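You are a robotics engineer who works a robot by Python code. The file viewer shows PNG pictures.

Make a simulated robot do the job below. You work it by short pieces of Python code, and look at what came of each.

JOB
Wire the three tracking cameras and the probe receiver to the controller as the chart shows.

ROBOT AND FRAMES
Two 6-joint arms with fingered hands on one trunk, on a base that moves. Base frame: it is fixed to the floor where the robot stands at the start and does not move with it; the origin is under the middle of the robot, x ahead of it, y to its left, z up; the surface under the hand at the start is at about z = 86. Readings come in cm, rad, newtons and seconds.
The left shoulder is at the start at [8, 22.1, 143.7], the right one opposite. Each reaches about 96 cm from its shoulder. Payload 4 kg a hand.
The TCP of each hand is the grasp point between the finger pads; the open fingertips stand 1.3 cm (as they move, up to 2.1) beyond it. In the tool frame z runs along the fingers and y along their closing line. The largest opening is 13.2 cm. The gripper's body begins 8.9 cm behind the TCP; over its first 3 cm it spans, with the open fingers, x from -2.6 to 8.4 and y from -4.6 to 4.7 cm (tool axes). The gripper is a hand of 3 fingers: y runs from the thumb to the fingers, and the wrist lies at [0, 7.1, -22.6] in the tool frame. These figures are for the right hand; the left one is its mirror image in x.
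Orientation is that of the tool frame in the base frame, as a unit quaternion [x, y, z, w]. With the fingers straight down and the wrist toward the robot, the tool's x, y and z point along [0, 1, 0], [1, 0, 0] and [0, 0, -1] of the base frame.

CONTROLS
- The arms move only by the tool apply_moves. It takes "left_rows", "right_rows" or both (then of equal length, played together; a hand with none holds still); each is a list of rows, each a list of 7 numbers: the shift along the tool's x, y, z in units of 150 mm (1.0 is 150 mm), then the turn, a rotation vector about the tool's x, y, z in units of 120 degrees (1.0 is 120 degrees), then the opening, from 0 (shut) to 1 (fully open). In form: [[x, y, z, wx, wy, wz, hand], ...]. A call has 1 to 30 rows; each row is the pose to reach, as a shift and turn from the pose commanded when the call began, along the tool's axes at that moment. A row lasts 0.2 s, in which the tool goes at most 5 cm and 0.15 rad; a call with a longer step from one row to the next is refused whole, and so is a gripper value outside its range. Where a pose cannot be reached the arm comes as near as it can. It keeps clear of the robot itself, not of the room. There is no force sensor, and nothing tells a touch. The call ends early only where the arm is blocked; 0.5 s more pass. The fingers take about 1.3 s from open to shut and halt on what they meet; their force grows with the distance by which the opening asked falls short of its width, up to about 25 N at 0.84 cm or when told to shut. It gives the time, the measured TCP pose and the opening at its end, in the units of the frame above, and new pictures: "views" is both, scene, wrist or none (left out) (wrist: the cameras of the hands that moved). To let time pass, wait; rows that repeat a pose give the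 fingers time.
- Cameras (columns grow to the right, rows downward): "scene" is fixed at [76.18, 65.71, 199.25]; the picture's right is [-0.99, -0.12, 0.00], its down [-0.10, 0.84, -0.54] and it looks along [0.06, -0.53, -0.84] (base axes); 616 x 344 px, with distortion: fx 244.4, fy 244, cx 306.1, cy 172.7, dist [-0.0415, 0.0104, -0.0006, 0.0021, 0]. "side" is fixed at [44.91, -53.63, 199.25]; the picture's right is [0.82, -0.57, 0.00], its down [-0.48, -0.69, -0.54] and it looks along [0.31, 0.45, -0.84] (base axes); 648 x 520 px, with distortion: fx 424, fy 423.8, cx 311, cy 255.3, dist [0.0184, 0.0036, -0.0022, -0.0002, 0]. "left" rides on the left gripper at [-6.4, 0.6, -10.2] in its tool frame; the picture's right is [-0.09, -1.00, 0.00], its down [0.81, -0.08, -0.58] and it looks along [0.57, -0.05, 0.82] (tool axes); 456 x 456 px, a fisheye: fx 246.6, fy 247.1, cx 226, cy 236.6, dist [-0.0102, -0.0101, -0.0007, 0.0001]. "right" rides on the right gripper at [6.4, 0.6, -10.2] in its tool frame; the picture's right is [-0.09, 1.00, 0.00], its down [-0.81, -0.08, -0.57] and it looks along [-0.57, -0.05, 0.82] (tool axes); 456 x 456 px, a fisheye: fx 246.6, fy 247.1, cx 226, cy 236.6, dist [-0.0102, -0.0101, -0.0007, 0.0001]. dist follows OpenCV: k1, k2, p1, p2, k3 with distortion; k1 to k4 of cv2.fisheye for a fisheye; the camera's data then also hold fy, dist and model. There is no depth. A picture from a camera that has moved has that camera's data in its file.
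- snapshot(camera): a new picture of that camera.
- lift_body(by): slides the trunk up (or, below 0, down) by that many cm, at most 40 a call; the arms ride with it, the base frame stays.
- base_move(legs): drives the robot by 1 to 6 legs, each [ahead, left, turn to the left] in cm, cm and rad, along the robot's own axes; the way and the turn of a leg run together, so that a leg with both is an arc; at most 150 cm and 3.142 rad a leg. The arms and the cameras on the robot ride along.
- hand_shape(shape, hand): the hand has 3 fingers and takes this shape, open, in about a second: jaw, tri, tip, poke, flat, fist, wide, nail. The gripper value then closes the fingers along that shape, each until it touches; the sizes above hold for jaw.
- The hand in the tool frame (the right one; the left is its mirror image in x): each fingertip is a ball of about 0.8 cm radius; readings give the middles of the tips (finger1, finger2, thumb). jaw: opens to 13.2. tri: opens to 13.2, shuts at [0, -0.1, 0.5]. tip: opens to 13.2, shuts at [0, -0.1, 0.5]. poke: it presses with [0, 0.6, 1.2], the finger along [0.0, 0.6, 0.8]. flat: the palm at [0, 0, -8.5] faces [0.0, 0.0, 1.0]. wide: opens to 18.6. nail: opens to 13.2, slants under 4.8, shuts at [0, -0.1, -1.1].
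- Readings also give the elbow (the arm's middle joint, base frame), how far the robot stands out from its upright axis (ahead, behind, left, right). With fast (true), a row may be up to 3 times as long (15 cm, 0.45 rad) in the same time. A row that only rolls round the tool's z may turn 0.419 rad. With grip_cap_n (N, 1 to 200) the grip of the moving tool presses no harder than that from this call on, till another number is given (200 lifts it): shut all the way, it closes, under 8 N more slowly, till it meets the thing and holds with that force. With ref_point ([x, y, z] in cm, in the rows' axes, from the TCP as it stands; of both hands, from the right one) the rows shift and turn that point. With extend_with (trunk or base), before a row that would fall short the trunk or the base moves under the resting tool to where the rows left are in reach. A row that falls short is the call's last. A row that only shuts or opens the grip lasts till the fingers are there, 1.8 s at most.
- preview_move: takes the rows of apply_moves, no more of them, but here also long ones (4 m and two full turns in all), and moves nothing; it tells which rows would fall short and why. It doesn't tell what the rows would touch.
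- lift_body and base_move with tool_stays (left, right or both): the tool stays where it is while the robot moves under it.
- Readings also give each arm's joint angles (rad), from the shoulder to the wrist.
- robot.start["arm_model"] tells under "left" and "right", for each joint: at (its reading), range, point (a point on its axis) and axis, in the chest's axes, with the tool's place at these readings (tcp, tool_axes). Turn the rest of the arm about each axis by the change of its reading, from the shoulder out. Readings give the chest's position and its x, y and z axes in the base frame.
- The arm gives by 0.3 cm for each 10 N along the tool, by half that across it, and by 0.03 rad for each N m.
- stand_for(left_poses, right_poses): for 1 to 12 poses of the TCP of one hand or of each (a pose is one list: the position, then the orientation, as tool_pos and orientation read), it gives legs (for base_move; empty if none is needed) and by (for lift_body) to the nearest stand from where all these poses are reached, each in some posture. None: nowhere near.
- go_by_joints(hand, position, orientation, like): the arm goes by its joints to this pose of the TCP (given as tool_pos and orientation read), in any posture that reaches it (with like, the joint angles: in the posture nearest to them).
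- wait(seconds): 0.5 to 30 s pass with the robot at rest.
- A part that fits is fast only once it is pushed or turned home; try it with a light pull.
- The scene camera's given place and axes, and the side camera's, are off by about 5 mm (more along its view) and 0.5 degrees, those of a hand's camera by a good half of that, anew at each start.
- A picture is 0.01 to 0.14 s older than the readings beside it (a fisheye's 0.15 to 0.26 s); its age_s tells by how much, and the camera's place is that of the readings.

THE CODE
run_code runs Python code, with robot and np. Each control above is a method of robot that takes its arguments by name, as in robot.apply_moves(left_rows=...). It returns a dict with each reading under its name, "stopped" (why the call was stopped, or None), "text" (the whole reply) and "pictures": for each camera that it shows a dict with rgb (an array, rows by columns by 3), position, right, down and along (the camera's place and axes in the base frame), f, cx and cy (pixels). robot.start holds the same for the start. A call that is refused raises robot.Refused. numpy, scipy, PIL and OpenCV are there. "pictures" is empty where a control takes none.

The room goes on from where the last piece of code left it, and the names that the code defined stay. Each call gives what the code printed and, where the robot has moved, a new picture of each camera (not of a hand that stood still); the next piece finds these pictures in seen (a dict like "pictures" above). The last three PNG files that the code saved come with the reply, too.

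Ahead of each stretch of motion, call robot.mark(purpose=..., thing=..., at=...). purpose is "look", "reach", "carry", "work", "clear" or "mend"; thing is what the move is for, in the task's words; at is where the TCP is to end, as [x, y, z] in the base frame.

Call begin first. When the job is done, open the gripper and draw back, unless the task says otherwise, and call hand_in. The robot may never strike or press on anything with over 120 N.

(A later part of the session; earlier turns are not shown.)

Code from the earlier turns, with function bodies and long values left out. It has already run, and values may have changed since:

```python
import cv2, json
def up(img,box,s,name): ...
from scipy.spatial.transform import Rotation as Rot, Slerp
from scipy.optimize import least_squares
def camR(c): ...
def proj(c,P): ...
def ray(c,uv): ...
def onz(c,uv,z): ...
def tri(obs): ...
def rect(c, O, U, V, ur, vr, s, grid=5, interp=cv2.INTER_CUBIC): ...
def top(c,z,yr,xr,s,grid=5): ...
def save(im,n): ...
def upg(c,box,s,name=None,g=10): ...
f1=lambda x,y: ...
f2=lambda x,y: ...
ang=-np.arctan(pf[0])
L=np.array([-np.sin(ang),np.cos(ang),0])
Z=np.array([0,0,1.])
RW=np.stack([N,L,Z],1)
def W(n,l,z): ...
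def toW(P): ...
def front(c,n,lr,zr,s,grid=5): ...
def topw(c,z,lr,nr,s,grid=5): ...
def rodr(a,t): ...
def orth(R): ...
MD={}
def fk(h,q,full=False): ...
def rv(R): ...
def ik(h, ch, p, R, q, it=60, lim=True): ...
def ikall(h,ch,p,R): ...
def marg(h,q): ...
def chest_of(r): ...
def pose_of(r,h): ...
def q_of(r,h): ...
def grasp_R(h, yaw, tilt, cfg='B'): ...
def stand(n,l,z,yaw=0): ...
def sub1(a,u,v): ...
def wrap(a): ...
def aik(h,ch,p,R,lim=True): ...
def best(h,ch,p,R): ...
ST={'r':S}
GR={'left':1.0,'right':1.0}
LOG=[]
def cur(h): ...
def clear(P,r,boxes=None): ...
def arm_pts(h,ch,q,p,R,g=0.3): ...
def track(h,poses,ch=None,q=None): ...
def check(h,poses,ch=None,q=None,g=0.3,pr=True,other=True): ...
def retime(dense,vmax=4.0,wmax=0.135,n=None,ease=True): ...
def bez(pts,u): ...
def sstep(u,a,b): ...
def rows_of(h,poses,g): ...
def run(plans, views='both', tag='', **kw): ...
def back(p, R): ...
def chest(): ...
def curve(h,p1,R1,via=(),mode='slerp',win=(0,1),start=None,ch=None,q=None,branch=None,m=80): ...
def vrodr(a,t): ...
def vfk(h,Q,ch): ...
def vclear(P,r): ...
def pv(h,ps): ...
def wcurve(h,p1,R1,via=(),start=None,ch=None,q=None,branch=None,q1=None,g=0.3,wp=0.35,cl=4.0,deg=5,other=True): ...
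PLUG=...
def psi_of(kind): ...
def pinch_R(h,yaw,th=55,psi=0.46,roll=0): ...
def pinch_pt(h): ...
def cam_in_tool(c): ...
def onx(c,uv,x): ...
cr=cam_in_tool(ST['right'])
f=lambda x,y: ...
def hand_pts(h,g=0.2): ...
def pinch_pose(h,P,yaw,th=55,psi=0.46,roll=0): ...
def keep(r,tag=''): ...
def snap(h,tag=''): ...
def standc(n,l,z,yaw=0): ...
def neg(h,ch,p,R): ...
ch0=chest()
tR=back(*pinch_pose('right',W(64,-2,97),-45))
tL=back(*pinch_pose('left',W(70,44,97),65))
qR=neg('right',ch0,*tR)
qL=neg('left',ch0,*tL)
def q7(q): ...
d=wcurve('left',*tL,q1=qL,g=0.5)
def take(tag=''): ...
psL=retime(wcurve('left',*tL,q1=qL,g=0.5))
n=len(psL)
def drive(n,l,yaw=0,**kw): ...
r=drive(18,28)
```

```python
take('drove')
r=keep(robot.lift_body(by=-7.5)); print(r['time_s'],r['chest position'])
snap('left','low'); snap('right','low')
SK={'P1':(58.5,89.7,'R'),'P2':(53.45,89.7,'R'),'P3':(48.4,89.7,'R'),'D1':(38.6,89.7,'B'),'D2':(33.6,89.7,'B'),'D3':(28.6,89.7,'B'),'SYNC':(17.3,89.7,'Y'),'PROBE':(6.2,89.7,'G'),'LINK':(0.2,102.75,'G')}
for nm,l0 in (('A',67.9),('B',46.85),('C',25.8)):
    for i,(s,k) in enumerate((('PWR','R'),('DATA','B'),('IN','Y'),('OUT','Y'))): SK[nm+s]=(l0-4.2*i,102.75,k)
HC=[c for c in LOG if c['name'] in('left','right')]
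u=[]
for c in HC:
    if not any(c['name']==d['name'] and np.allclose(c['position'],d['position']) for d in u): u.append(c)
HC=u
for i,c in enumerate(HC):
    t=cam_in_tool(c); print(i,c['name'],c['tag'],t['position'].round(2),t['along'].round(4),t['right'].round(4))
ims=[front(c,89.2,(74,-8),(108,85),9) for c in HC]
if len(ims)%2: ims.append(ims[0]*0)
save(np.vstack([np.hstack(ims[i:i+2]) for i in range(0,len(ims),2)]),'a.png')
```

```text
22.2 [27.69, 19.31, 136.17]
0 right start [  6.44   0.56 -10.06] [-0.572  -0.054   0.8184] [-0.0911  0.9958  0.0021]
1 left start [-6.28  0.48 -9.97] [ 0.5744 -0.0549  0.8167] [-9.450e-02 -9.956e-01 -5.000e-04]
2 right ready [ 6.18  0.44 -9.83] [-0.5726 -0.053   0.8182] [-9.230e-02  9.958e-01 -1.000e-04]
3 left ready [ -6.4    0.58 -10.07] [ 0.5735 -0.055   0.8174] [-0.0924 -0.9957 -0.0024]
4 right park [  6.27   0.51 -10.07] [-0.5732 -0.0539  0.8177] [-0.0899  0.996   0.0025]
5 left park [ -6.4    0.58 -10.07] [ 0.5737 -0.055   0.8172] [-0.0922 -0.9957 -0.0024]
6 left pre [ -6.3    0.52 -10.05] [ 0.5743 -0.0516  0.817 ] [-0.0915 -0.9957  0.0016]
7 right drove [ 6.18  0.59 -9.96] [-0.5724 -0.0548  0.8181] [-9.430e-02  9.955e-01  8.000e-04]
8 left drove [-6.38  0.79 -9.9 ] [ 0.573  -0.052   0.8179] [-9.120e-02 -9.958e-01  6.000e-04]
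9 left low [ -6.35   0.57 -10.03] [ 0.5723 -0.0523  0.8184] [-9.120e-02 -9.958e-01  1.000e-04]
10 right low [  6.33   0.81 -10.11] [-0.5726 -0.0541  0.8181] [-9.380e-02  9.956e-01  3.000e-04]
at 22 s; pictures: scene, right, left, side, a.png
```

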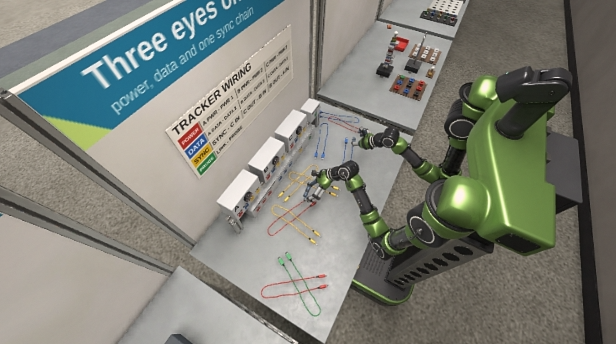

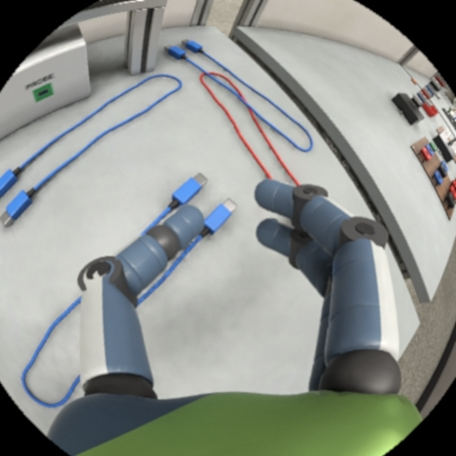

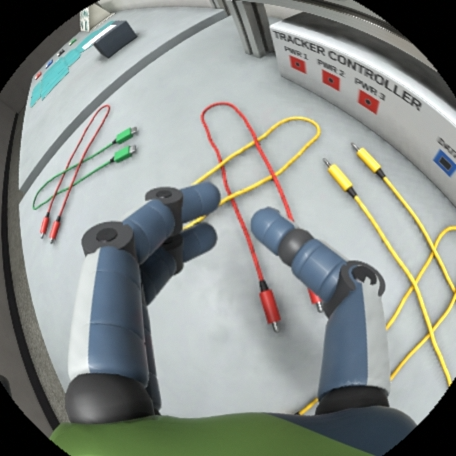

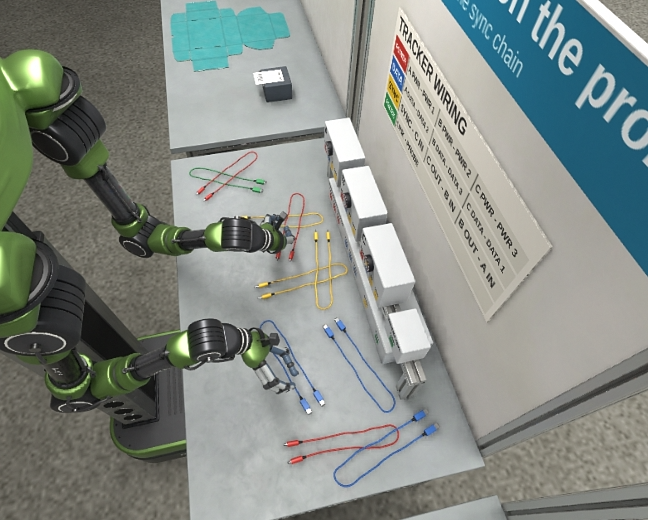

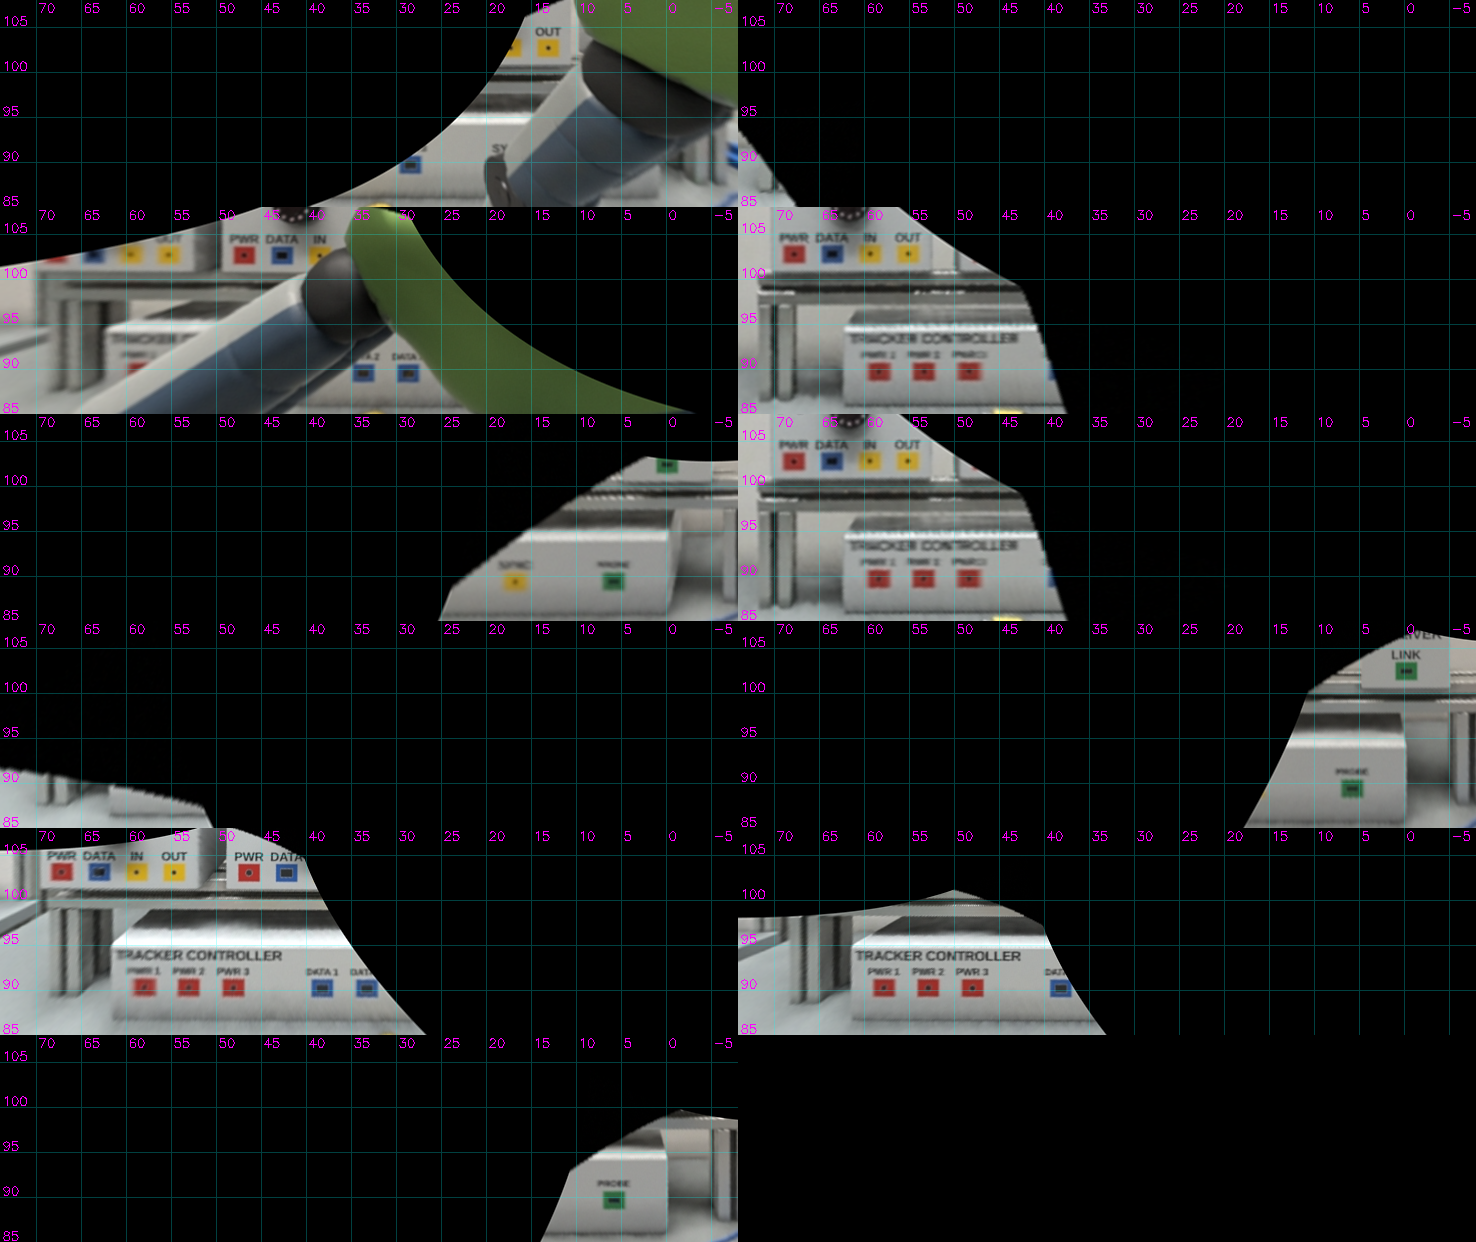

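```python
from scipy import ndimage as ndi
def chroma(im,k):
    im=im.astype(np.float32); R,G,B=im[...,0],im[...,1],im[...,2]; s=(R+G+B)/3+25
    return {'Y':(np.minimum(R,G)-B),'R':(R-np.maximum(G,B)),'B':(B-R)*0.9,'G':(G-np.maximum(R,B*0.8))}[k]/s
def hull_info(c,pts):
    uv=proj(c,pts); hh=cv2.convexHull(uv.astype(np.float32)); M=cv2.moments(hh); return hh[:,0],np.array([M['m10'],M['m01']])/max(M['m00'],1e-6),M['m00']
def blob(c,pts,k,tol=(0.72,1.35),rad=10,s=4,thr=None):
    hh,cen,area=hull_info(c,pts)
    H,Wd=c['rgb'].shape[:2]
    if area<25 or hh.min()<2 or hh[:,0].max()>Wd-3 or hh[:,1].max()>H-3: return None
    x0,y0=np.floor(hh.min(0)-rad).astype(int); x1,y1=np.ceil(hh.max(0)+rad).astype(int)
    im=cv2.warpAffine(c['rgb'],np.array([[s,0,-x0*s],[0,s,-y0*s]],float),((x1-x0)*s,(y1-y0)*s),flags=cv2.INTER_CUBIC)
    ch=chroma(im,k); top_=np.percentile(ch,100*(1-0.5*area*s*s/ch.size))
    if top_<0.25: return None
    lab,n=ndi.label(ch>(thr or max(0.42*top_,0.17))); best=None
    for i in range(1,n+1):
        m=lab==i
        if m.sum()<0.4*area*s*s: continue
        m=ndi.binary_fill_holes(m); a=m.sum()/s/s; cc=np.array(ndi.center_of_mass(m))[::-1]/s+[x0,y0]
        if tol[0]<a/area<tol[1] and not(m[0].any() or m[-1].any() or m[:,0].any() or m[:,-1].any()):
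            d=np.linalg.norm(cc-cen)
            if d<rad and (best is None or d<best[0]): best=(d,cc-cen,a/area)
    return best
def plate_pts(P): return np.array([P+L*a*1.2+Z*b*1.0 for a in(-1,1) for b in(-1,1)])
def plug_frame(yaw,pitch=0,roll=0):
    return RW@Rot.from_euler('ZYX',[yaw,-pitch,roll],degrees=True).as_matrix()
def prism(x0,x1,w,t,rnd,w1=None):
    w1=w if w1 is None else w1
    if rnd:
        a=np.linspace(0,2*np.pi,20,endpoint=False); return np.array([[x,ww/2*np.cos(b),ww/2*np.sin(b)] for x,ww in((x0,w),(x1,w1)) for b in a])
    return np.array([[x,a*w/2,b*t/2] for x in(x0,x1) for a in(-1,1) for b in(-1,1)])
def body_pts(k,P,R): # P = middle of the body
    d=PLUG[k]; return prism(-d['Lb']/2,d['Lb']/2,d['w'],d['t'],d['round'])@R.T+P
# rough plug middles (n,l,yaw)
PLG={'R1a':(45.9,73.6,-143),'R1b':(48.1,70.2,-143),'Ga':(66.8,73.0,-26),'Gb':(65.2,69.4,-26),'Y1a':(58.5,58.2,175),'Y1b':(59,54.1,175),'R2a':(72,40.3,-105),'R2b':(68,41.5,-105),
'Y2a':(85,44.7,85),'Y2b':(81,45.2,85),'Y3a':(61.7,31.6,182),'Y3b':(62.2,27.6,182),'B1a':(81.2,13.8,110),'B1b':(77.4,12.4,110),'B2a':(70.4,-4.9,-70),'B2b':(66.7,-6.1,-70),'R3a':(61.8,-14.2,180),'R3b':(61.9,-18.1,180),'B3a':(94.4,-14.6,15),'B3b':(95.6,-18.5,15)}
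PT={k:W(89.2,v[0],v[1]) for k,v in SK.items()}; PT.update({k:W(v[0],v[1],86+PLUG[k[0]]['t']/2) for k,v in PLG.items()})
def feats(c,names=None,rad=10):
    out={}
    for k in names or PT:
        P=PT[k]; v=P-c['position']
        if v@c['along']<0.45*np.linalg.norm(v) or np.linalg.norm(v)>50: continue
        b=blob(c,plate_pts(P),SK[k][2],rad=rad) if k in SK else blob(c,body_pts(k[0],P,plug_frame(PLG[k][2])),k[0],rad=rad)
        if b: out[k]=(proj(c,P)+b[1],round(b[2],2))
    return out
HC=[c for i,c in enumerate(HC) if i!=5]
for c in HC:
    c['f_']=feats(c); print(c['name'],c['tag'],{k:(np.round(v[0]-proj(c,PT[k]),1).tolist(),float(v[1])) for k,v in c['f_'].items()})
```

```text
right start {'COUT': ([-0.5, 0.1], 1.01), 'Y3a': ([0.7, 1.5], 1.26), 'Y3b': ([-0.2, 0.2], 1.21), 'B1a': ([-0.1, 3.0], 0.86), 'B1b': ([0.6, 3.0], 0.82), 'B2a': ([2.2, -0.9], 0.91), 'B2b': ([1.4, -1.0], 0.94), 'R3a': ([2.3, -1.5], 1.15), 'R3b': ([2.7, -2.1], 1.04)}
left start {'R1a': ([1.0, -2.3], 1.03), 'R1b': ([0.1, -4.2], 1.02), 'Ga': ([0.5, 1.0], 0.75), 'Gb': ([1.3, 2.5], 0.76)}
right ready {'D2': ([-0.1, -0.6], 1.01), 'D3': ([-0.1, -0.8], 1.04), 'AOUT': ([-0.1, 0.1], 1.0), 'BPWR': ([-0.2, -0.3], 0.95), 'BDATA': ([-0.4, -0.4], 1.03), 'BIN': ([1.7, -1.3], 0.85), 'Y1a': ([1.1, 4.1], 1.01), 'Y1b': ([0.9, 3.5], 1.12), 'Y3a': ([1.2, 0.5], 1.22), 'Y3b': ([1.9, -1.1], 1.19)}
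left ready {'R1a': ([-0.8, -0.0], 0.91), 'Gb': ([2.0, 1.6], 0.74)}
right park {'PROBE': ([1.9, 0.8], 1.01), 'B1a': ([4.3, -0.5], 1.04), 'B1b': ([4.1, -0.8], 1.03), 'B2a': ([-0.8, -0.2], 0.97), 'B2b': ([-0.4, 0.0], 0.95), 'R3a': ([0.8, -1.7], 0.93), 'R3b': ([-0.9, -1.6], 1.02)}
left pre {'R1b': ([4.7, -1.7], 0.91), 'Y1a': ([5.5, -2.1], 1.17), 'Y1b': ([5.1, -1.5], 1.19), 'R2a': ([1.9, -0.4], 1.02), 'R2b': ([2.2, -0.5], 1.01), 'Y3a': ([2.7, -0.5], 1.17), 'Y3b': ([1.9, -0.5], 1.19)}
right drove {'PROBE': ([3.0, -0.1], 1.02), 'LINK': ([3.7, 0.8], 1.0), 'B1a': ([5.0, -2.7], 1.01), 'B1b': ([4.7, -2.8], 0.98), 'B2b': ([0.3, 0.4], 1.02), 'B3a': ([2.8, -0.4], 0.95), 'B3b': ([1.8, -0.6], 0.92)}
left drove {'P1': ([2.4, -1.6], 1.06), 'P2': ([2.3, -1.7], 1.03), 'P3': ([2.4, -1.6], 1.03), 'D1': ([3.8, 0.0], 1.13), 'D2': ([3.8, 0.5], 1.11), 'APWR': ([2.6, -2.0], 1.01), 'ADATA': ([3.2, -1.8], 1.15), 'AIN': ([3.9, -1.6], 1.06), 'AOUT': ([4.5, -1.2], 1.03), 'BPWR': ([5.1, -0.3], 0.97), 'BDATA': ([5.4, 0.5], 1.05), 'Ga': ([1.0, -2.8], 0.74), 'Gb': ([-0.1, -2.6], 0.74), 'R2a': ([3.6, 3.7], 0.76), 'R2b': ([3.4, -0.4], 1.09), 'Y2a': ([1.4, -2.6], 1.26), 'Y2b': ([0.2, -4.8], 1.22), 'Y3a': ([2.1, 0.0], 1.21)}
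left low {'P1': ([3.8, -1.9], 1.02), 'P2': ([3.8, -1.9], 1.0), 'P3': ([4.0, -1.8], 1.0), 'D1': ([5.2, -0.0], 1.06), 'R1a': ([2.3, -1.9], 0.98), 'R1b': ([3.3, -2.1], 1.03), 'Ga': ([2.1, -3.1], 0.75), 'Gb': ([0.9, -2.8], 0.74), 'R2b': ([6.2, -0.5], 1.07), 'Y2a': ([2.4, -3.2], 1.17), 'Y2b': ([1.1, -6.1], 1.15)}
right low {'PROBE': ([2.9, -1.3], 1.03), 'B2a': ([-0.8, -1.5], 0.93), 'B2b': ([-0.4, -0.7], 0.99), 'B3a': ([3.0, -1.2], 0.98), 'B3b': ([1.6, -1.3], 0.95)}
at 22 s; pictures: none, as the robot has not moved
```

```python
EX0={}
for h in('left','right'):
    ts=[cam_in_tool(c) for c in HC if c['name']==h]
    EX0[h]=(np.mean([t['position'] for t in ts],0),orth(np.mean([camR(t) for t in ts],0)))
    print(h,EX0[h][0])
def tool_avg(c):
    # mean of the tool reading and of the tool pose implied by the camera reading
    h=c['name']; p,R=c['tool']; R2=camR(c).T@EX0[h][1]; Rm=orth(R+R2)
    pc=(c['position']+p+R@EX0[h][0])/2
    return pc-Rm@EX0[h][0],Rm
def mkcam(c,p,R,ex):
    d=dict(c); d['position']=p+R@ex[0]; M=ex[1]@R.T; d['right'],d['down'],d['along']=M; return d
for c in HC: c['stand']=0 if c['tag'] in('start','ready','park','pre') else 1
def BA(cams,plugs=True,verbose=True):
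    pn=[k for k in PLG if any(k in c['f_'] for c in cams)] if plugs else []
    ns=max(c['stand'] for c in cams)+1; nc=len(cams)
    g0=np.array([89.2,0,89.7,102.75,58.5,5.03,38.6,17.3,6.2,0.2,67.9,21.05,4.2,86.0])
    def sk(g):
        ls={'P1':g[4],'P2':g[4]-g[5],'P3':g[4]-2*g[5],'D1':g[6],'D2':g[6]-g[5],'D3':g[6]-2*g[5],'SYNC':g[7],'PROBE':g[8]}
        o={k:W(g[0]+g[1]*(l-33),l,g[2]) for k,l in ls.items()}; ls={'LINK':g[9]}
        for j,nm in enumerate('ABC'):
            for i,s in enumerate(('PWR','DATA','IN','OUT')): ls[nm+s]=g[10]-j*g[11]-i*g[12]
        o.update({k:W(g[0]+g[1]*(l-33),l,g[3]) for k,l in ls.items()}); return o
    TA=[tool_avg(c) for c in cams]
    def un(x):
        g=g0+x[:14]; e=x[14:26].reshape(2,6); d=x[26:26+6*nc].reshape(nc,6); s=x[26+6*nc:26+6*nc+3*ns].reshape(ns,3); pl=x[26+6*nc+3*ns:].reshape(-1,2)
        ex={h:(EX0[h][0]+e[i,:3],Rot.from_rotvec(e[i,3:]).as_matrix()@EX0[h][1]) for i,h in enumerate(('left','right'))}
        P=sk(g); P.update({k:W(PLG[k][0]+pl[i,0],PLG[k][1]+pl[i,1],g[13]+PLUG[k[0]]['t']/2) for i,k in enumerate(pn)})
        return g,e,d,s,ex,P
    def cam(i,d,s,ex):
        c=cams[i]; p,R=TA[i]; b=s[c['stand']]; Rb=rodr(Z,b[2]); o=W(18,30,0)
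        return mkcam(c,Rb@(p-o)+o+[b[0],b[1],0]+d[i,:3],Rot.from_rotvec(d[i,3:]).as_matrix()@Rb@R,ex[c['name']])
    def res(x):
        g,e,d,s,ex,P=un(x); r=[x[:14]*np.r_[.1,10,np.ones(12)*.2],(e/[.25,.25,.25,.005,.005,.005]).ravel(),(d/[.06,.06,.06,.0015,.0015,.0015]).ravel(),(s/[.08,.08,.001]).ravel(),x[26+6*nc+3*ns:]*0.01]
        for i,c in enumerate(cams):
            ks=[k for k in c['f_'] if k in P]
            if ks:
                sg=np.array([0.3 if k in SK else 0.6 for k in ks])[:,None]
                r.append(((proj(cam(i,d,s,ex),np.array([P[k] for k in ks]))-np.array([c['f_'][k][0] for k in ks]))/sg).ravel())
        return np.concatenate(r)
    o=least_squares(res,np.zeros(26+6*nc+3*ns+2*len(pn)),loss='soft_l1',x_scale='jac',max_nfev=25)
    g,e,d,s,ex,P=un(o.x); cov=np.sqrt(np.diag(np.linalg.inv(o.jac.T@o.jac)))
    if verbose:
        print('g',g.round(3),'\nsd',cov[:14].round(3),'\nex',e.round(3),cov[14:26].round(3),'\nstand',s.round(3))
        for i,c in enumerate(cams):
            cc=cam(i,d,s,ex); er=[np.linalg.norm(proj(cc,P[k])-v[0]) for k,v in c['f_'].items() if k in P]
            print(c['name'],c['tag'],d[i].round(3),np.round(er,1))
    return g,ex,P,[cam(i,d,s,ex) for i in range(nc)]
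g_,EX,P_,CC=BA(HC); PT.update(P_)
print({k:toW(v).round(2).tolist() for k,v in PT.items()})
```

```text
left [ -6.34247861   0.58764228 -10.0054649 ]
right [  6.27819726   0.58119147 -10.00823513]
g [8.90980e+01 2.00000e-03 8.99790e+01 1.02949e+02 5.83370e+01 4.99800e+00
 3.83740e+01 1.73000e+01 6.11900e+00 1.15000e-01 6.75270e+01 2.09180e+01
 4.18100e+00 8.61960e+01] 
sd [1.32e-01 2.00e-03 1.21e-01 9.00e-02 1.55e-01 2.40e-02 1.10e-01 5.00e+00
 1.18e-01 1.27e-01 2.08e-01 1.00e-01 2.40e-02 1.01e-01] 
ex [[-0.022  0.37   0.097  0.004  0.001 -0.003]
 [ 0.129 -0.009 -0.321 -0.001  0.005 -0.   ]] [0.078 0.116 0.096 0.002 0.002 0.002 0.082 0.092 0.095 0.002 0.002 0.002] 
stand [[ 0.021 -0.015  0.   ]
 [-0.021  0.015 -0.   ]]
right start [-0.016  0.013 -0.003 -0.     0.001  0.001] [0.  0.2 0.1 0.2 0.4 0.4 0.4 1.1 1.4]
left start [ 0.02   0.002  0.014  0.    -0.     0.   ] [0.2 0.2 0.1 0. ]
right ready [ 0.013 -0.008  0.022  0.     0.    -0.   ] [0.2 0.1 0.1 0.1 0.2 2.1 0.2 0.1 0.2 0.1]
left ready [-0.011 -0.003 -0.023 -0.     0.     0.   ] [0.4 0.3]
right park [ 0.004  0.017  0.009  0.    -0.001  0.   ] [0.2 0.1 0.1 0.5 0.2 0.3 0.2]
left pre [ 0.002 -0.032  0.005 -0.    -0.    -0.   ] [0.4 0.2 0.1 1.9 0.4 0.1 0.2]
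right drove [ 0.04  -0.009  0.004 -0.    -0.    -0.   ] [0.1 0.  0.2 0.3 0.3 0.  0.1]
left drove [ 0.054  0.032 -0.032 -0.     0.     0.   ] [0.1 0.2 0.1 0.1 0.2 0.2 0.  0.  0.1 0.1 0.2 0.2 0.3 0.6 0.1 0.1 0.1 0.9]
left low [-0.059  0.002  0.017  0.     0.    -0.   ] [0.2 0.  0.1 0.1 0.1 0.2 0.1 0.2 0.1 0.1 0.1]
right low [-0.061 -0.013 -0.016  0.     0.    -0.001] [0.1 0.2 0.2 0.1 0.1]
{'P1': [89.14, 58.34, 89.98], 'P2': [89.13, 53.34, 89.98], 'P3': [89.12, 48.34, 89.98], 'D1': [89.11, 38.37, 89.98], 'D2': [89.1, 33.38, 89.98], 'D3': [89.09, 28.38, 89.98], 'SYNC': [89.07, 17.3, 89.98], 'PROBE': [89.05, 6.12, 89.98], 'LINK': [89.04, 0.12, 102.95], 'APWR': [89.16, 67.53, 102.95], 'ADATA': [89.15, 63.35, 102.95], 'AIN': [89.14, 59.16, 102.95], 'AOUT': [89.14, 54.98, 102.95], 'BPWR': [89.12, 46.61, 102.95], 'BDATA': [89.11, 42.43, 102.95], 'BIN': [89.11, 38.25, 102.95], 'BOUT': [89.1, 34.07, 102.95], 'CPWR': [89.09, 25.69, 102.95], 'CDATA': [89.08, 21.51, 102.95], 'CIN': [89.07, 17.33, 102.95], 'COUT': [89.06, 13.15, 102.95], 'R1a': [46.37, 73.51, 86.75], 'R1b': [48.72, 69.99, 86.75], 'Ga': [67.02, 73.21, 86.7], 'Gb': [65.23, 69.72, 86.7], 'Y1a': [59.18, 58.1, 86.7], 'Y1b': [59.51, 53.95, 86.7], 'R2a': [71.73, 39.92, 86.75], 'R2b': [68.05, 41.42, 86.75], 'Y2a': [85.02, 44.91, 86.7], 'Y2b': [81.13, 45.72, 86.7], 'Y3a': [61.7, 31.55, 86.7], 'Y3b': [62.1, 27.61, 86.7], 'B1a': [81.33, 13.34, 86.6], 'B1b': [77.56, 12.0, 86.6], 'B2a': [70.5, -4.57, 86.6], 'B2b': [66.71, -5.8, 86.6], 'R3a': [61.99, -14.08, 86.75], 'R3b': [62.12, -17.75, 86.75], 'B3a': [94.58, -14.88, 86.6], 'B3b': [95.92, -18.64, 86.6]}
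at 22 s; pictures: none, as the robot has not moved
```

```python
def toolcam(c,ex=None): return mkcam(c,np.zeros(3),np.eye(3),(ex or EX)[c['name']])
def sphere_outline(c,P,r,n=48):
    v=P-c['position']; D=np.linalg.norm(v); v/=D; a=np.cross(v,c['down']); a/=np.linalg.norm(a); b=np.cross(v,a); t=np.linspace(0,2*np.pi,n,endpoint=False); al=np.arcsin(r/D)
    return proj(c,c['position']+D*(np.cos(al)*v+np.sin(al)*(np.cos(t)[:,None]*a+np.sin(t)[:,None]*b)))
def view(c,box,s,polys=(),dots=(),gamma=1.0):
    im=upg(c,box,s,g=0); o=np.array(box[:2])
    if gamma!=1: im=(255*(im/255.)**gamma).astype(np.uint8)
    for pl,col in polys: cv2.polylines(im,[((np.array(pl)-o)*s*16).astype(np.int32)],True,col,1,cv2.LINE_AA,4)
    for pl,col in dots:
        for q in np.atleast_2d(pl): cv2.circle(im,tuple(((q-o)*s*16).astype(int)),20,col,-1,cv2.LINE_AA,4)
    return im
ims=[]
for c in [HC[i] for i in (2,4,5,8)]:
    t=toolcam(c); ims.append(view(c,(160,165,310,265),5,dots=[(sphere_outline(t,P,0.83),(255,255,0)) for P in c['tips']],gamma=0.7))
save(np.vstack([np.hstack(ims[:2]),np.hstack(ims[2:])]),'a.png')
```

```text
at 22 s; pictures: a.png
```

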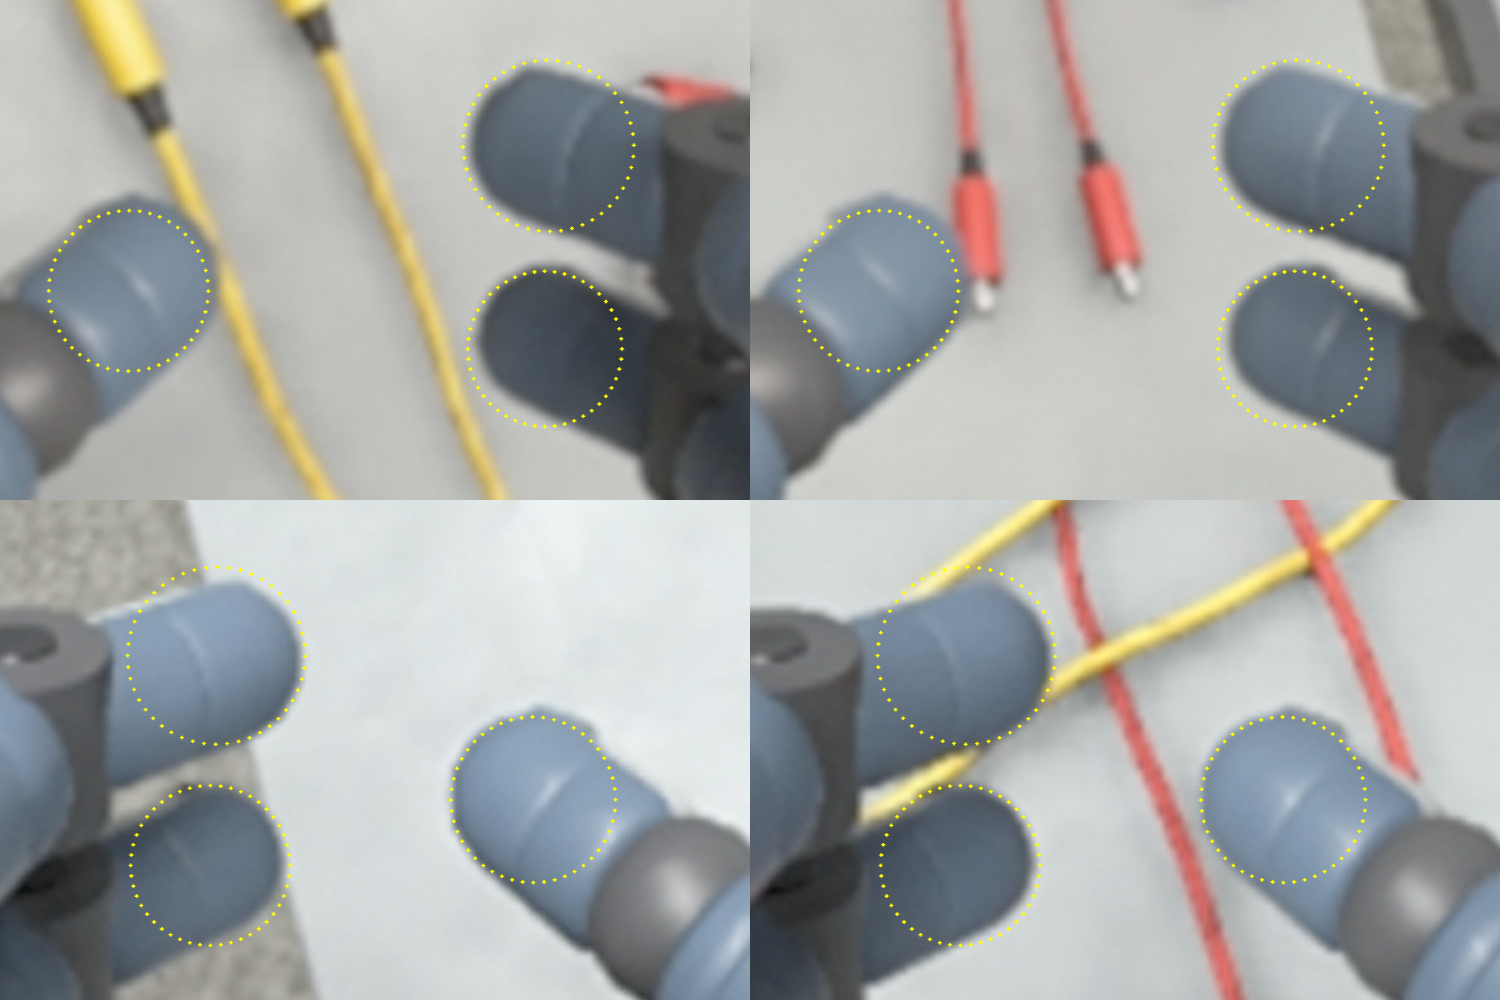

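```python
def sdist(hh,X):
    e=np.roll(hh,-1,0)-hh; ln=np.linalg.norm(e,axis=1); k=ln>1e-6; e=e[k]/ln[k,None]; p=hh[k]; n=np.stack([e[:,1],-e[:,0]],1)
    if ((hh.mean(0)-p)*n).sum(1).mean()>0: n=-n
    return (X@n.T-(p*n).sum(1)).max(1)
def hull(c,pts):
    uv=proj(c,pts); i=cv2.convexHull(uv.astype(np.float32),returnPoints=False)[:,0]; return uv[i]
def finger_mask(c,X,grow=1.0):
    t=toolcam(c); h=c['name']; tp=c['tips']; V=np.atleast_2d(ray(t,X)); m=np.zeros(len(X),bool)
    for i,P in enumerate(tp):
        w=abs(P[1]); d=w-2.15
        chn=[P,[P[0],3.4+d*.85,-1.0],[P[0],4.5+d*.5,-4.1],[P[0],2.9,-8.4]] if i<2 else [P,[0,-3.1-d*.85,-1.25],[0,-5.3-d*.5,-3.7],[0,-3.1,-8.3]]
        rr=[0.8,0.9,1.1,1.2] if i<2 else [0.9,0.92,1.15,1.2]
        for j in range(3):
            for u in np.linspace(0,1,7):
                Q=np.array(chn[j])*(1-u)+np.array(chn[j+1])*u-t['position']; D=np.linalg.norm(Q)
                m|=V@Q/D>np.cos(np.arcsin((rr[j]*(1-u)+rr[j+1]*u)/D)+grow/246)
    return m
def alpha_map(c,k,hh):
    # share of plug colour in each pixel round the outline hh
    H,Wd=c['rgb'].shape[:2]; x0,y0=np.maximum(np.floor(hh.min(0)-9).astype(int),0); x1,y1=np.minimum(np.ceil(hh.max(0)+10).astype(int),[Wd,H])
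    im=c['rgb'][y0:y1,x0:x1].astype(np.float32); R,G,B=im[...,0],im[...,1],im[...,2]
    a={'Y':np.minimum(R,G)-B,'R':R-np.maximum(G,B),'B':B-R,'G':G-R}[k]; rel=chroma(im,k)
    X=np.stack(np.meshgrid(np.arange(x0,x1),np.arange(y0,y1)),-1).reshape(-1,2).astype(float)
    ok=~finger_mask(c,X) if c['name'] in('left','right') else np.ones(len(X),bool)
    core=(rel>0.6*np.percentile(rel.ravel()[ok],93))&ok.reshape(a.shape); core=ndi.binary_erosion(core) if ndi.binary_erosion(core).sum()>8 else core
    idx=ndi.distance_transform_edt(~core,return_distances=False,return_indices=True); loc=np.maximum(a[idx[0],idx[1]],15)
    bg=np.median(a[(rel<0.15)]) if (rel<0.15).sum()>20 else 0
    al=np.clip((a-bg)/(loc-bg+1e-3),0,1); al[core]=1
    return X[ok],al.ravel()[ok]
def sil_res(c,pts,X,al,soft=0.55):
    return 1/(1+np.exp(np.clip(sdist(hull(c,pts),X)/soft,-30,30)))-al
def near(c,pts,X,al,band=4.0):
    d=sdist(hull(c,pts),X); k=np.abs(d)<band; return X[k],al[k]
for kind in 'YRBG':
    ks=[k for k in PLG if k[0]==kind]; obs=[]
    for c0,c in zip(HC,CC):
        for k in ks:
            if k in c0['f_'] and np.linalg.norm(PT[k]-c['position'])<36 and np.linalg.norm(c0['f_'][k][0]-proj(c,PT[k]))<0.6:
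                pts=body_pts(kind,PT[k],plug_frame(PLG[k][2])); X,al=alpha_map(c,kind,hull(c,pts)); obs.append((c,k,*near(c,pts,X,al)))
    d=PLUG[kind]
    def res(x):
        r=[x[3:]*0.02]
        for c,k,X,al in obs:
            i=ks.index(k); y=x[3+3*i:6+3*i]; t=x[1] if d['round'] else x[2]
            pts=prism(-x[0]/2,x[0]/2,x[1],t,d['round'])@plug_frame(PLG[k][2]+y[2]*10).T+PT[k]+W(y[0],y[1],0)
            r.append(sil_res(c,pts,X,al))
        return np.concatenate(r)
    o=least_squares(res,np.r_[d['Lb'],d['w'],d['t'],np.zeros(3*len(ks))],diff_step=None,loss='soft_l1',f_scale=0.3,max_nfev=25)
    print(kind,len(obs),o.x[:3].round(3),{k:(toW(PT[k])[:2]+o.x[3+3*i:5+3*i]).round(2).tolist()+[round(PLG[k][2]+10*o.x[5+3*i],1)] for i,k in enumerate(ks)})
save(np.vstack([topw(CC[8],86.7,(52,36),(88,78),60,1),topw(CC[7],86.7,(52,36),(88,78),60,1)]),'a.png')
save(np.vstack([topw(CC[9],86.6,(2,-14),(73,63),60,1),topw(CC[1],86.7,(80,64),(72,62),60,1)]),'b.png')
```

```text
Y 10 [   2.805    1.132 -158.803] {'Y1a': [59.18, 58.1, np.float64(175.0)], 'Y1b': [59.51, 53.95, np.float64(175.0)], 'Y2a': [85.03, 44.92, np.float64(80.9)], 'Y2b': [81.13, 45.74, np.float64(79.5)], 'Y3a': [61.7, 31.55, np.float64(185.7)], 'Y3b': [62.08, 27.62, np.float64(186.1)]}
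R 8 [ 2.696  1.145 -8.375] {'R1a': [46.36, 73.52, np.float64(-137.0)], 'R1b': [48.7, 70.01, np.float64(-142.3)], 'R2a': [71.89, 40.07, np.float64(-112.2)], 'R2b': [68.04, 41.4, np.float64(-112.4)], 'R3a': [61.94, -14.07, np.float64(177.3)], 'R3b': [62.1, -17.79, np.float64(183.5)]}
B 8 [2.739 1.559 0.715] {'B1a': [81.37, 13.33, np.float64(112.0)], 'B1b': [77.56, 12.01, np.float64(109.8)], 'B2a': [70.51, -4.57, np.float64(-70.1)], 'B2b': [66.7, -5.85, np.float64(-72.2)], 'B3a': [94.58, -14.88, np.float64(15.0)], 'B3b': [95.92, -18.64, np.float64(15.0)]}
G 2 [2.536 1.479 0.856] {'Ga': [66.99, 73.18, np.float64(-25.4)], 'Gb': [65.22, 69.71, np.float64(-28.3)]}
at 22 s; pictures: a.png, b.png
```

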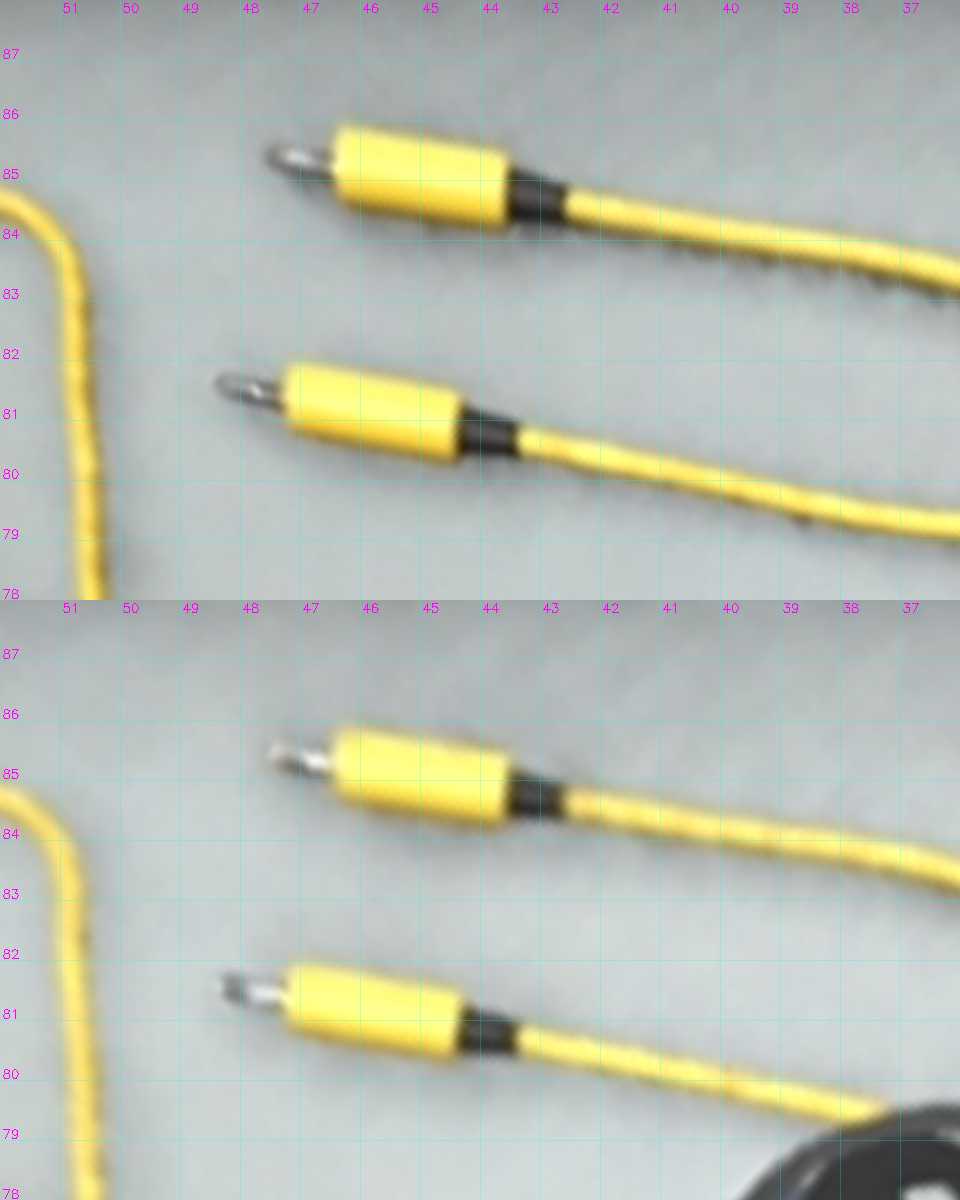

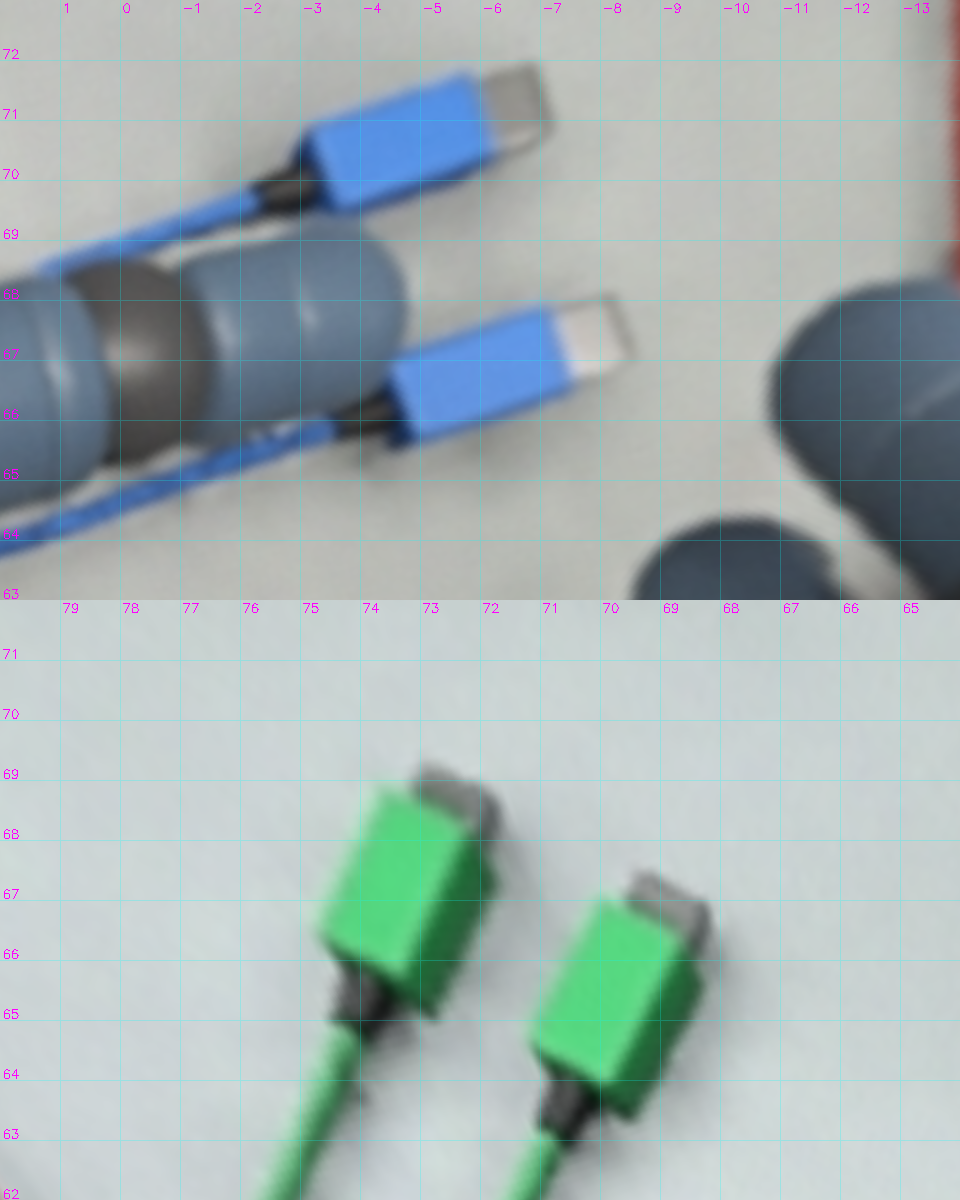

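```python
PLUG={'Y':dict(w=1.1,t=1.1,Lb=2.8,pin=1.2,pw=0.35,pt=0.35,round=True),'R':dict(w=1.13,t=1.13,Lb=2.7,pin=0.9,pw=0.55,pt=0.55,round=True),
      'B':dict(w=1.55,t=0.74,Lb=2.75,pin=1.05,pw=1.2,pt=0.45,round=False),'G':dict(w=1.5,t=0.9,Lb=2.55,pin=0.7,pw=1.3,pt=0.45,round=False)}
TZ=86.18; TH=58
YAW={'Y1a':175,'Y1b':175,'Y2a':80.9,'Y2b':79.5,'Y3a':185.7,'Y3b':186.1,'R1a':-139,'R1b':-142.3,'R2a':-112,'R2b':-112.4,'R3a':177.3,'R3b':183.5,'B1a':112,'B1b':109.8,'B2a':-70.1,'B2b':-72.2,'B3a':15,'B3b':15,'Ga':-25.4,'Gb':-28.3}
def meas(h):
    c=ST.get(h); r=ST['r']
    if c is not None and np.allclose(c['tool'][0],r[h+'_tool_pos']): return tool_avg(c)
    return pose_of(r,h)
CUR={h:meas(h) for h in MD}
def cur(h): return CUR[h]
def resync(): 
    for h in MD: CUR[h]=meas(h)
def blend(a,b,k): return a[0]+k*(b[0]-a[0]),Rot.from_rotvec(k*rv(b[1]@a[1].T)).as_matrix()@a[1]
def run(plans,views='wrist',tag='',gain=None,quiet=False,**kw):
    n=len(next(iter(plans.values()))[0]); G={h:np.broadcast_to(GR[h] if g is None else g,n) for h,(ps,g) in plans.items()}
    k=int(np.ceil(n/30)); cuts=np.linspace(0,n,k+1).round().astype(int); far={h:np.linalg.norm(ps[-1][0]-cur(h)[0])>6 for h,(ps,g) in plans.items()}; bad=False
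    for a,b in zip(cuts,cuts[1:]):
        args={h+'_rows':rows_of(h,ps[a:b],G[h][a:b]) for h,(ps,g) in plans.items()}
        r=keep(robot.apply_moves(**args,views=views if b==n else 'none',**kw),tag)
        for h,(ps,g) in plans.items(): GR[h]=float(G[h][b-1]); CUR[h]=ps[b-1]
        odd=[l for l in r['text'].split('\n') if any(w in l for w in('reach','blocked','short','backed'))]
        if r['stopped'] or odd: print('!!',odd); bad=True; break
    for h,(ps,g) in plans.items():
        m=meas(h); print(h,'W',toW(m[0]).round(2),'err',toW(m[0]-ps[-1][0]).round(2),np.degrees(toW(rv(m[1]@ps[-1][1].T))).round(1),'open',r[h+'_opening'],r[h+'_fingertips'],'t',r['time_s'])
        CUR[h]=m if bad else blend(ps[-1],m,(0.5 if far[h] else 0) if gain is None else gain)
        if h in r.get('pictures',{}): ST[h]['est']=CUR[h]; ST[h]['meas']=m
    r['bad']=bad; return r
def ecam(c,key='est'): return mkcam(c,*c.get(key,tool_avg(c)),EX[c['name']])
def psi_of(k): return np.arcsin(1.2/(PLUG[k]['w']+1.6))
def gopen(op): return (op+0.13)/13.5
def shut_op(k): return np.sqrt((PLUG[k]['w']+1.62)**2-1.44)-1.72
BACK=2.25
def grasp_pose(h,k,P,yaw,dz=0,back=0,th=None,bk=None):
    d=plug_frame(yaw)[:,0]; Q=P+d*(PLUG[k]['Lb']/2-(bk or BACK)-back); Q=np.array([Q[0],Q[1],TZ+0.825+dz])
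    return pinch_pose(h,Q,yaw,th or TH,psi_of(k),roll=(1.5 if h=='right' else -1.5))
def line(a,b,n,ease=True):
    t=np.arange(1,n+1)/n
    if ease and n>=3: t=np.sin(t*np.pi/2)*0.5+(1-np.cos(t*np.pi))/4
    return [blend(a,b,u) for u in t]
def shift(ps,v): return (ps[0]+v,ps[1])
def gotoplan(h,T,via=(),g=0.12,cl=3.0,**kw):
    q1=kw.pop('q1',None)
    if q1 is None:
        q1=neg(h,chest(),*T)
    d=wcurve(h,*T,via=via,q1=q1,g=g,cl=cl,**kw); ps=retime(d); check(h,ps[:90],g=g); pv(h,ps); print(np.array([toW(p) for p,R in ps[::max(1,len(ps)//7)]]).round(0).astype(int).tolist()); return ps
h='left'; T=grasp_pose(h,'Y',PT['Y2b'],79.5); hp,hr=hand_pts(h,0.11); Q=toW(hp@T[1].T+T[0])
print(np.c_[Q,Q[:,2]-hr-TZ].round(2)); print(neg(h,chest(),*T))
Tp=grasp_pose(h,'Y',PT['Y2b'],79.5,dz=2.5,back=0.5); ps=gotoplan(h,Tp,via=[Tp[0]+Z*5])
```

```text
[[ 7.9290e+01  4.5300e+01  8.7120e+01  1.1000e-01]
 [ 7.7920e+01  4.4640e+01  8.8350e+01  1.3200e+00]
 [ 7.7100e+01  4.3610e+01  8.9400e+01  2.2700e+00]
 [ 7.6300e+01  4.2580e+01  9.0450e+01  3.1700e+00]
 [ 7.6500e+01  4.0570e+01  9.1330e+01  4.1000e+00]
 [ 7.6690e+01  3.8480e+01  9.2260e+01  4.6800e+00]
 [ 8.0500e+01  4.6230e+01  8.8970e+01  1.9600e+00]
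 [ 7.9130e+01  4.5580e+01  9.0200e+01  3.1700e+00]
 [ 7.8310e+01  4.4550e+01  9.1250e+01  4.1200e+00]
 [ 7.7510e+01  4.3510e+01  9.2300e+01  5.0200e+00]
 [ 7.7710e+01  4.1510e+01  9.3180e+01  5.9500e+00]
 [ 7.7900e+01  3.9420e+01  9.4110e+01  6.5300e+00]
 [ 8.2580e+01  4.4510e+01  8.6920e+01 -9.0000e-02]
 [ 8.3180e+01  4.2700e+01  8.7450e+01  4.2000e-01]
 [ 8.3990e+01  4.1180e+01  8.7680e+01  5.0000e-01]
 [ 8.4800e+01  3.9720e+01  8.7900e+01  6.2000e-01]
 [ 8.3600e+01  3.8180e+01  8.9450e+01  2.2200e+00]
 [ 8.2400e+01  3.6650e+01  9.1010e+01  3.4300e+00]
 [ 8.1180e+01  3.4760e+01  9.2760e+01  3.8800e+00]
 [ 7.7450e+01  3.6510e+01  9.4310e+01  5.4300e+00]
 [ 8.2070e+01  3.8530e+01  9.8580e+01  1.0300e+01]
 [ 8.0520e+01  3.6990e+01  9.6610e+01  8.3300e+00]
 [ 7.8390e+01  3.3340e+01  9.5300e+01  5.1200e+00]
 [ 7.6070e+01  3.1510e+01  9.7740e+01  7.3600e+00]
 [ 7.1350e+01  2.8810e+01  1.0219e+02  1.0010e+01]]
[-0.44337829  0.32241087  1.37565001 -0.74593128 -1.20527485  2.71916061]
left {'n': 6, 'marg': np.float64(0.32), 'at': 5, 'jstep': np.float64(0.18), 'clear': (2.6, 8, 12), 'cat': 5, 'other': np.float64(16.2), 'qend': [-0.45, 0.33, 1.44, -0.73, -1.26, 2.68]}
preview: every row is in reach
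[[71, 44, 97], [74, 44, 97], [77, 44, 95], [80, 44, 93], [81, 44, 91], [81, 44, 90]]
at 22 s; pictures: scene, side
```

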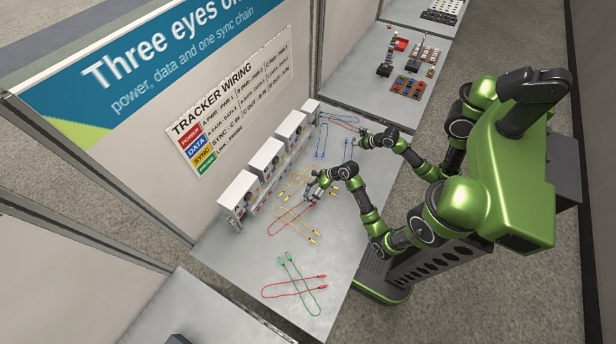

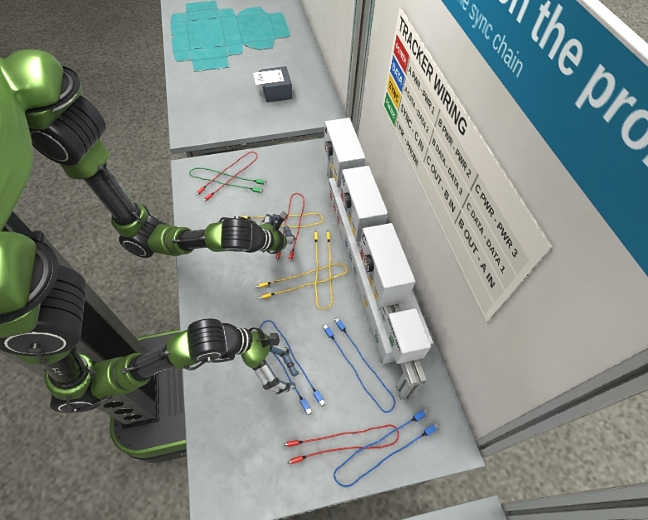

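```python
TH=56
Tp=grasp_pose(h,'Y',PT['Y2b'],79.5,dz=2.5,back=0.5); ps=retime(wcurve(h,*Tp,via=[Tp[0]+Z*5],q1=neg(h,chest(),*Tp),g=0.12),vmax=3)
robot.mark(purpose='reach',thing='yellow sync lead',at=T[0].round(1).tolist())
r=run({h:(ps,0.115)},tag='preY2b')
def fit_table(c,k,P,yaw,pr=True):
    x=np.zeros(3)
    for band in (7,4):
        f=lambda x:body_pts(k,P+W(x[0],x[1],0),plug_frame(yaw+10*x[2]))
        X,al=alpha_map(c,k,hull(c,f(x))); X,al=near(c,f(x),X,al,band)
        o=least_squares(lambda x:np.r_[sil_res(c,f(x),X,al,0.6 if band<5 else 1.2),x*0.3],x,loss='soft_l1',f_scale=0.3,x_scale=0.1,diff_step=None,max_nfev=30); x=o.x
    if pr: print('plug moved by',x[:2].round(2),'yaw',round(yaw+10*x[2],1),'rms',np.sqrt(np.mean(o.fun**2)).round(3),len(X))
    return P+W(x[0],x[1],0),yaw+10*x[2]
def plug_polys(c,k,P,R):
    d=PLUG[k]; a=d['Lb']/2
    return [(hull(c,prism(-a,a,d['w'],d['t'],d['round'])@R.T+P),(255,0,255)),(hull(c,prism(a,a+d['pin'],d['pw'],d['pt'],d['round'])@R.T+P),(0,255,0)),(hull(c,prism(-a-1.0,-a,0.55,0.55,True,0.8)@R.T+P),(0,255,255))]
c=ecam(ST[h]); P,y=fit_table(c,'Y',PT['Y2b'],79.5)
print({k:np.round(v[0]-proj(c,PT[k]),1) for k,v in feats(c).items()})
save(view(c,(130,90,370,290),5,plug_polys(c,'Y',P,plug_frame(y)),gamma=0.8),'a.png')
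```

```text
left W [80.99 44.14 90.11] err [-0.09 -0.17 -0.11] [ 0.2 -0.2 -0.2] open 1.5 [[-1.24, 1.56, 0.46], [1.19, 1.53, 0.48], [0.05, -1.67, 0.42]] t 23.9
plug moved by [ 0.32 -0.04] yaw 80.5 rms 0.211 735
{'P1': array([2.6, 1.7]), 'P2': array([2.5, 1.5]), 'P3': array([2.1, 0.9]), 'D1': array([ 0.5, -3.4]), 'Y1a': array([ 2.3, -1. ]), 'Y1b': array([ 2. , -1.2]), 'Y2a': array([ 3.2, -1.6]), 'Y2b': array([ 3.8, -2.3])}
at 24 s; pictures: scene, left, side, a.png
```

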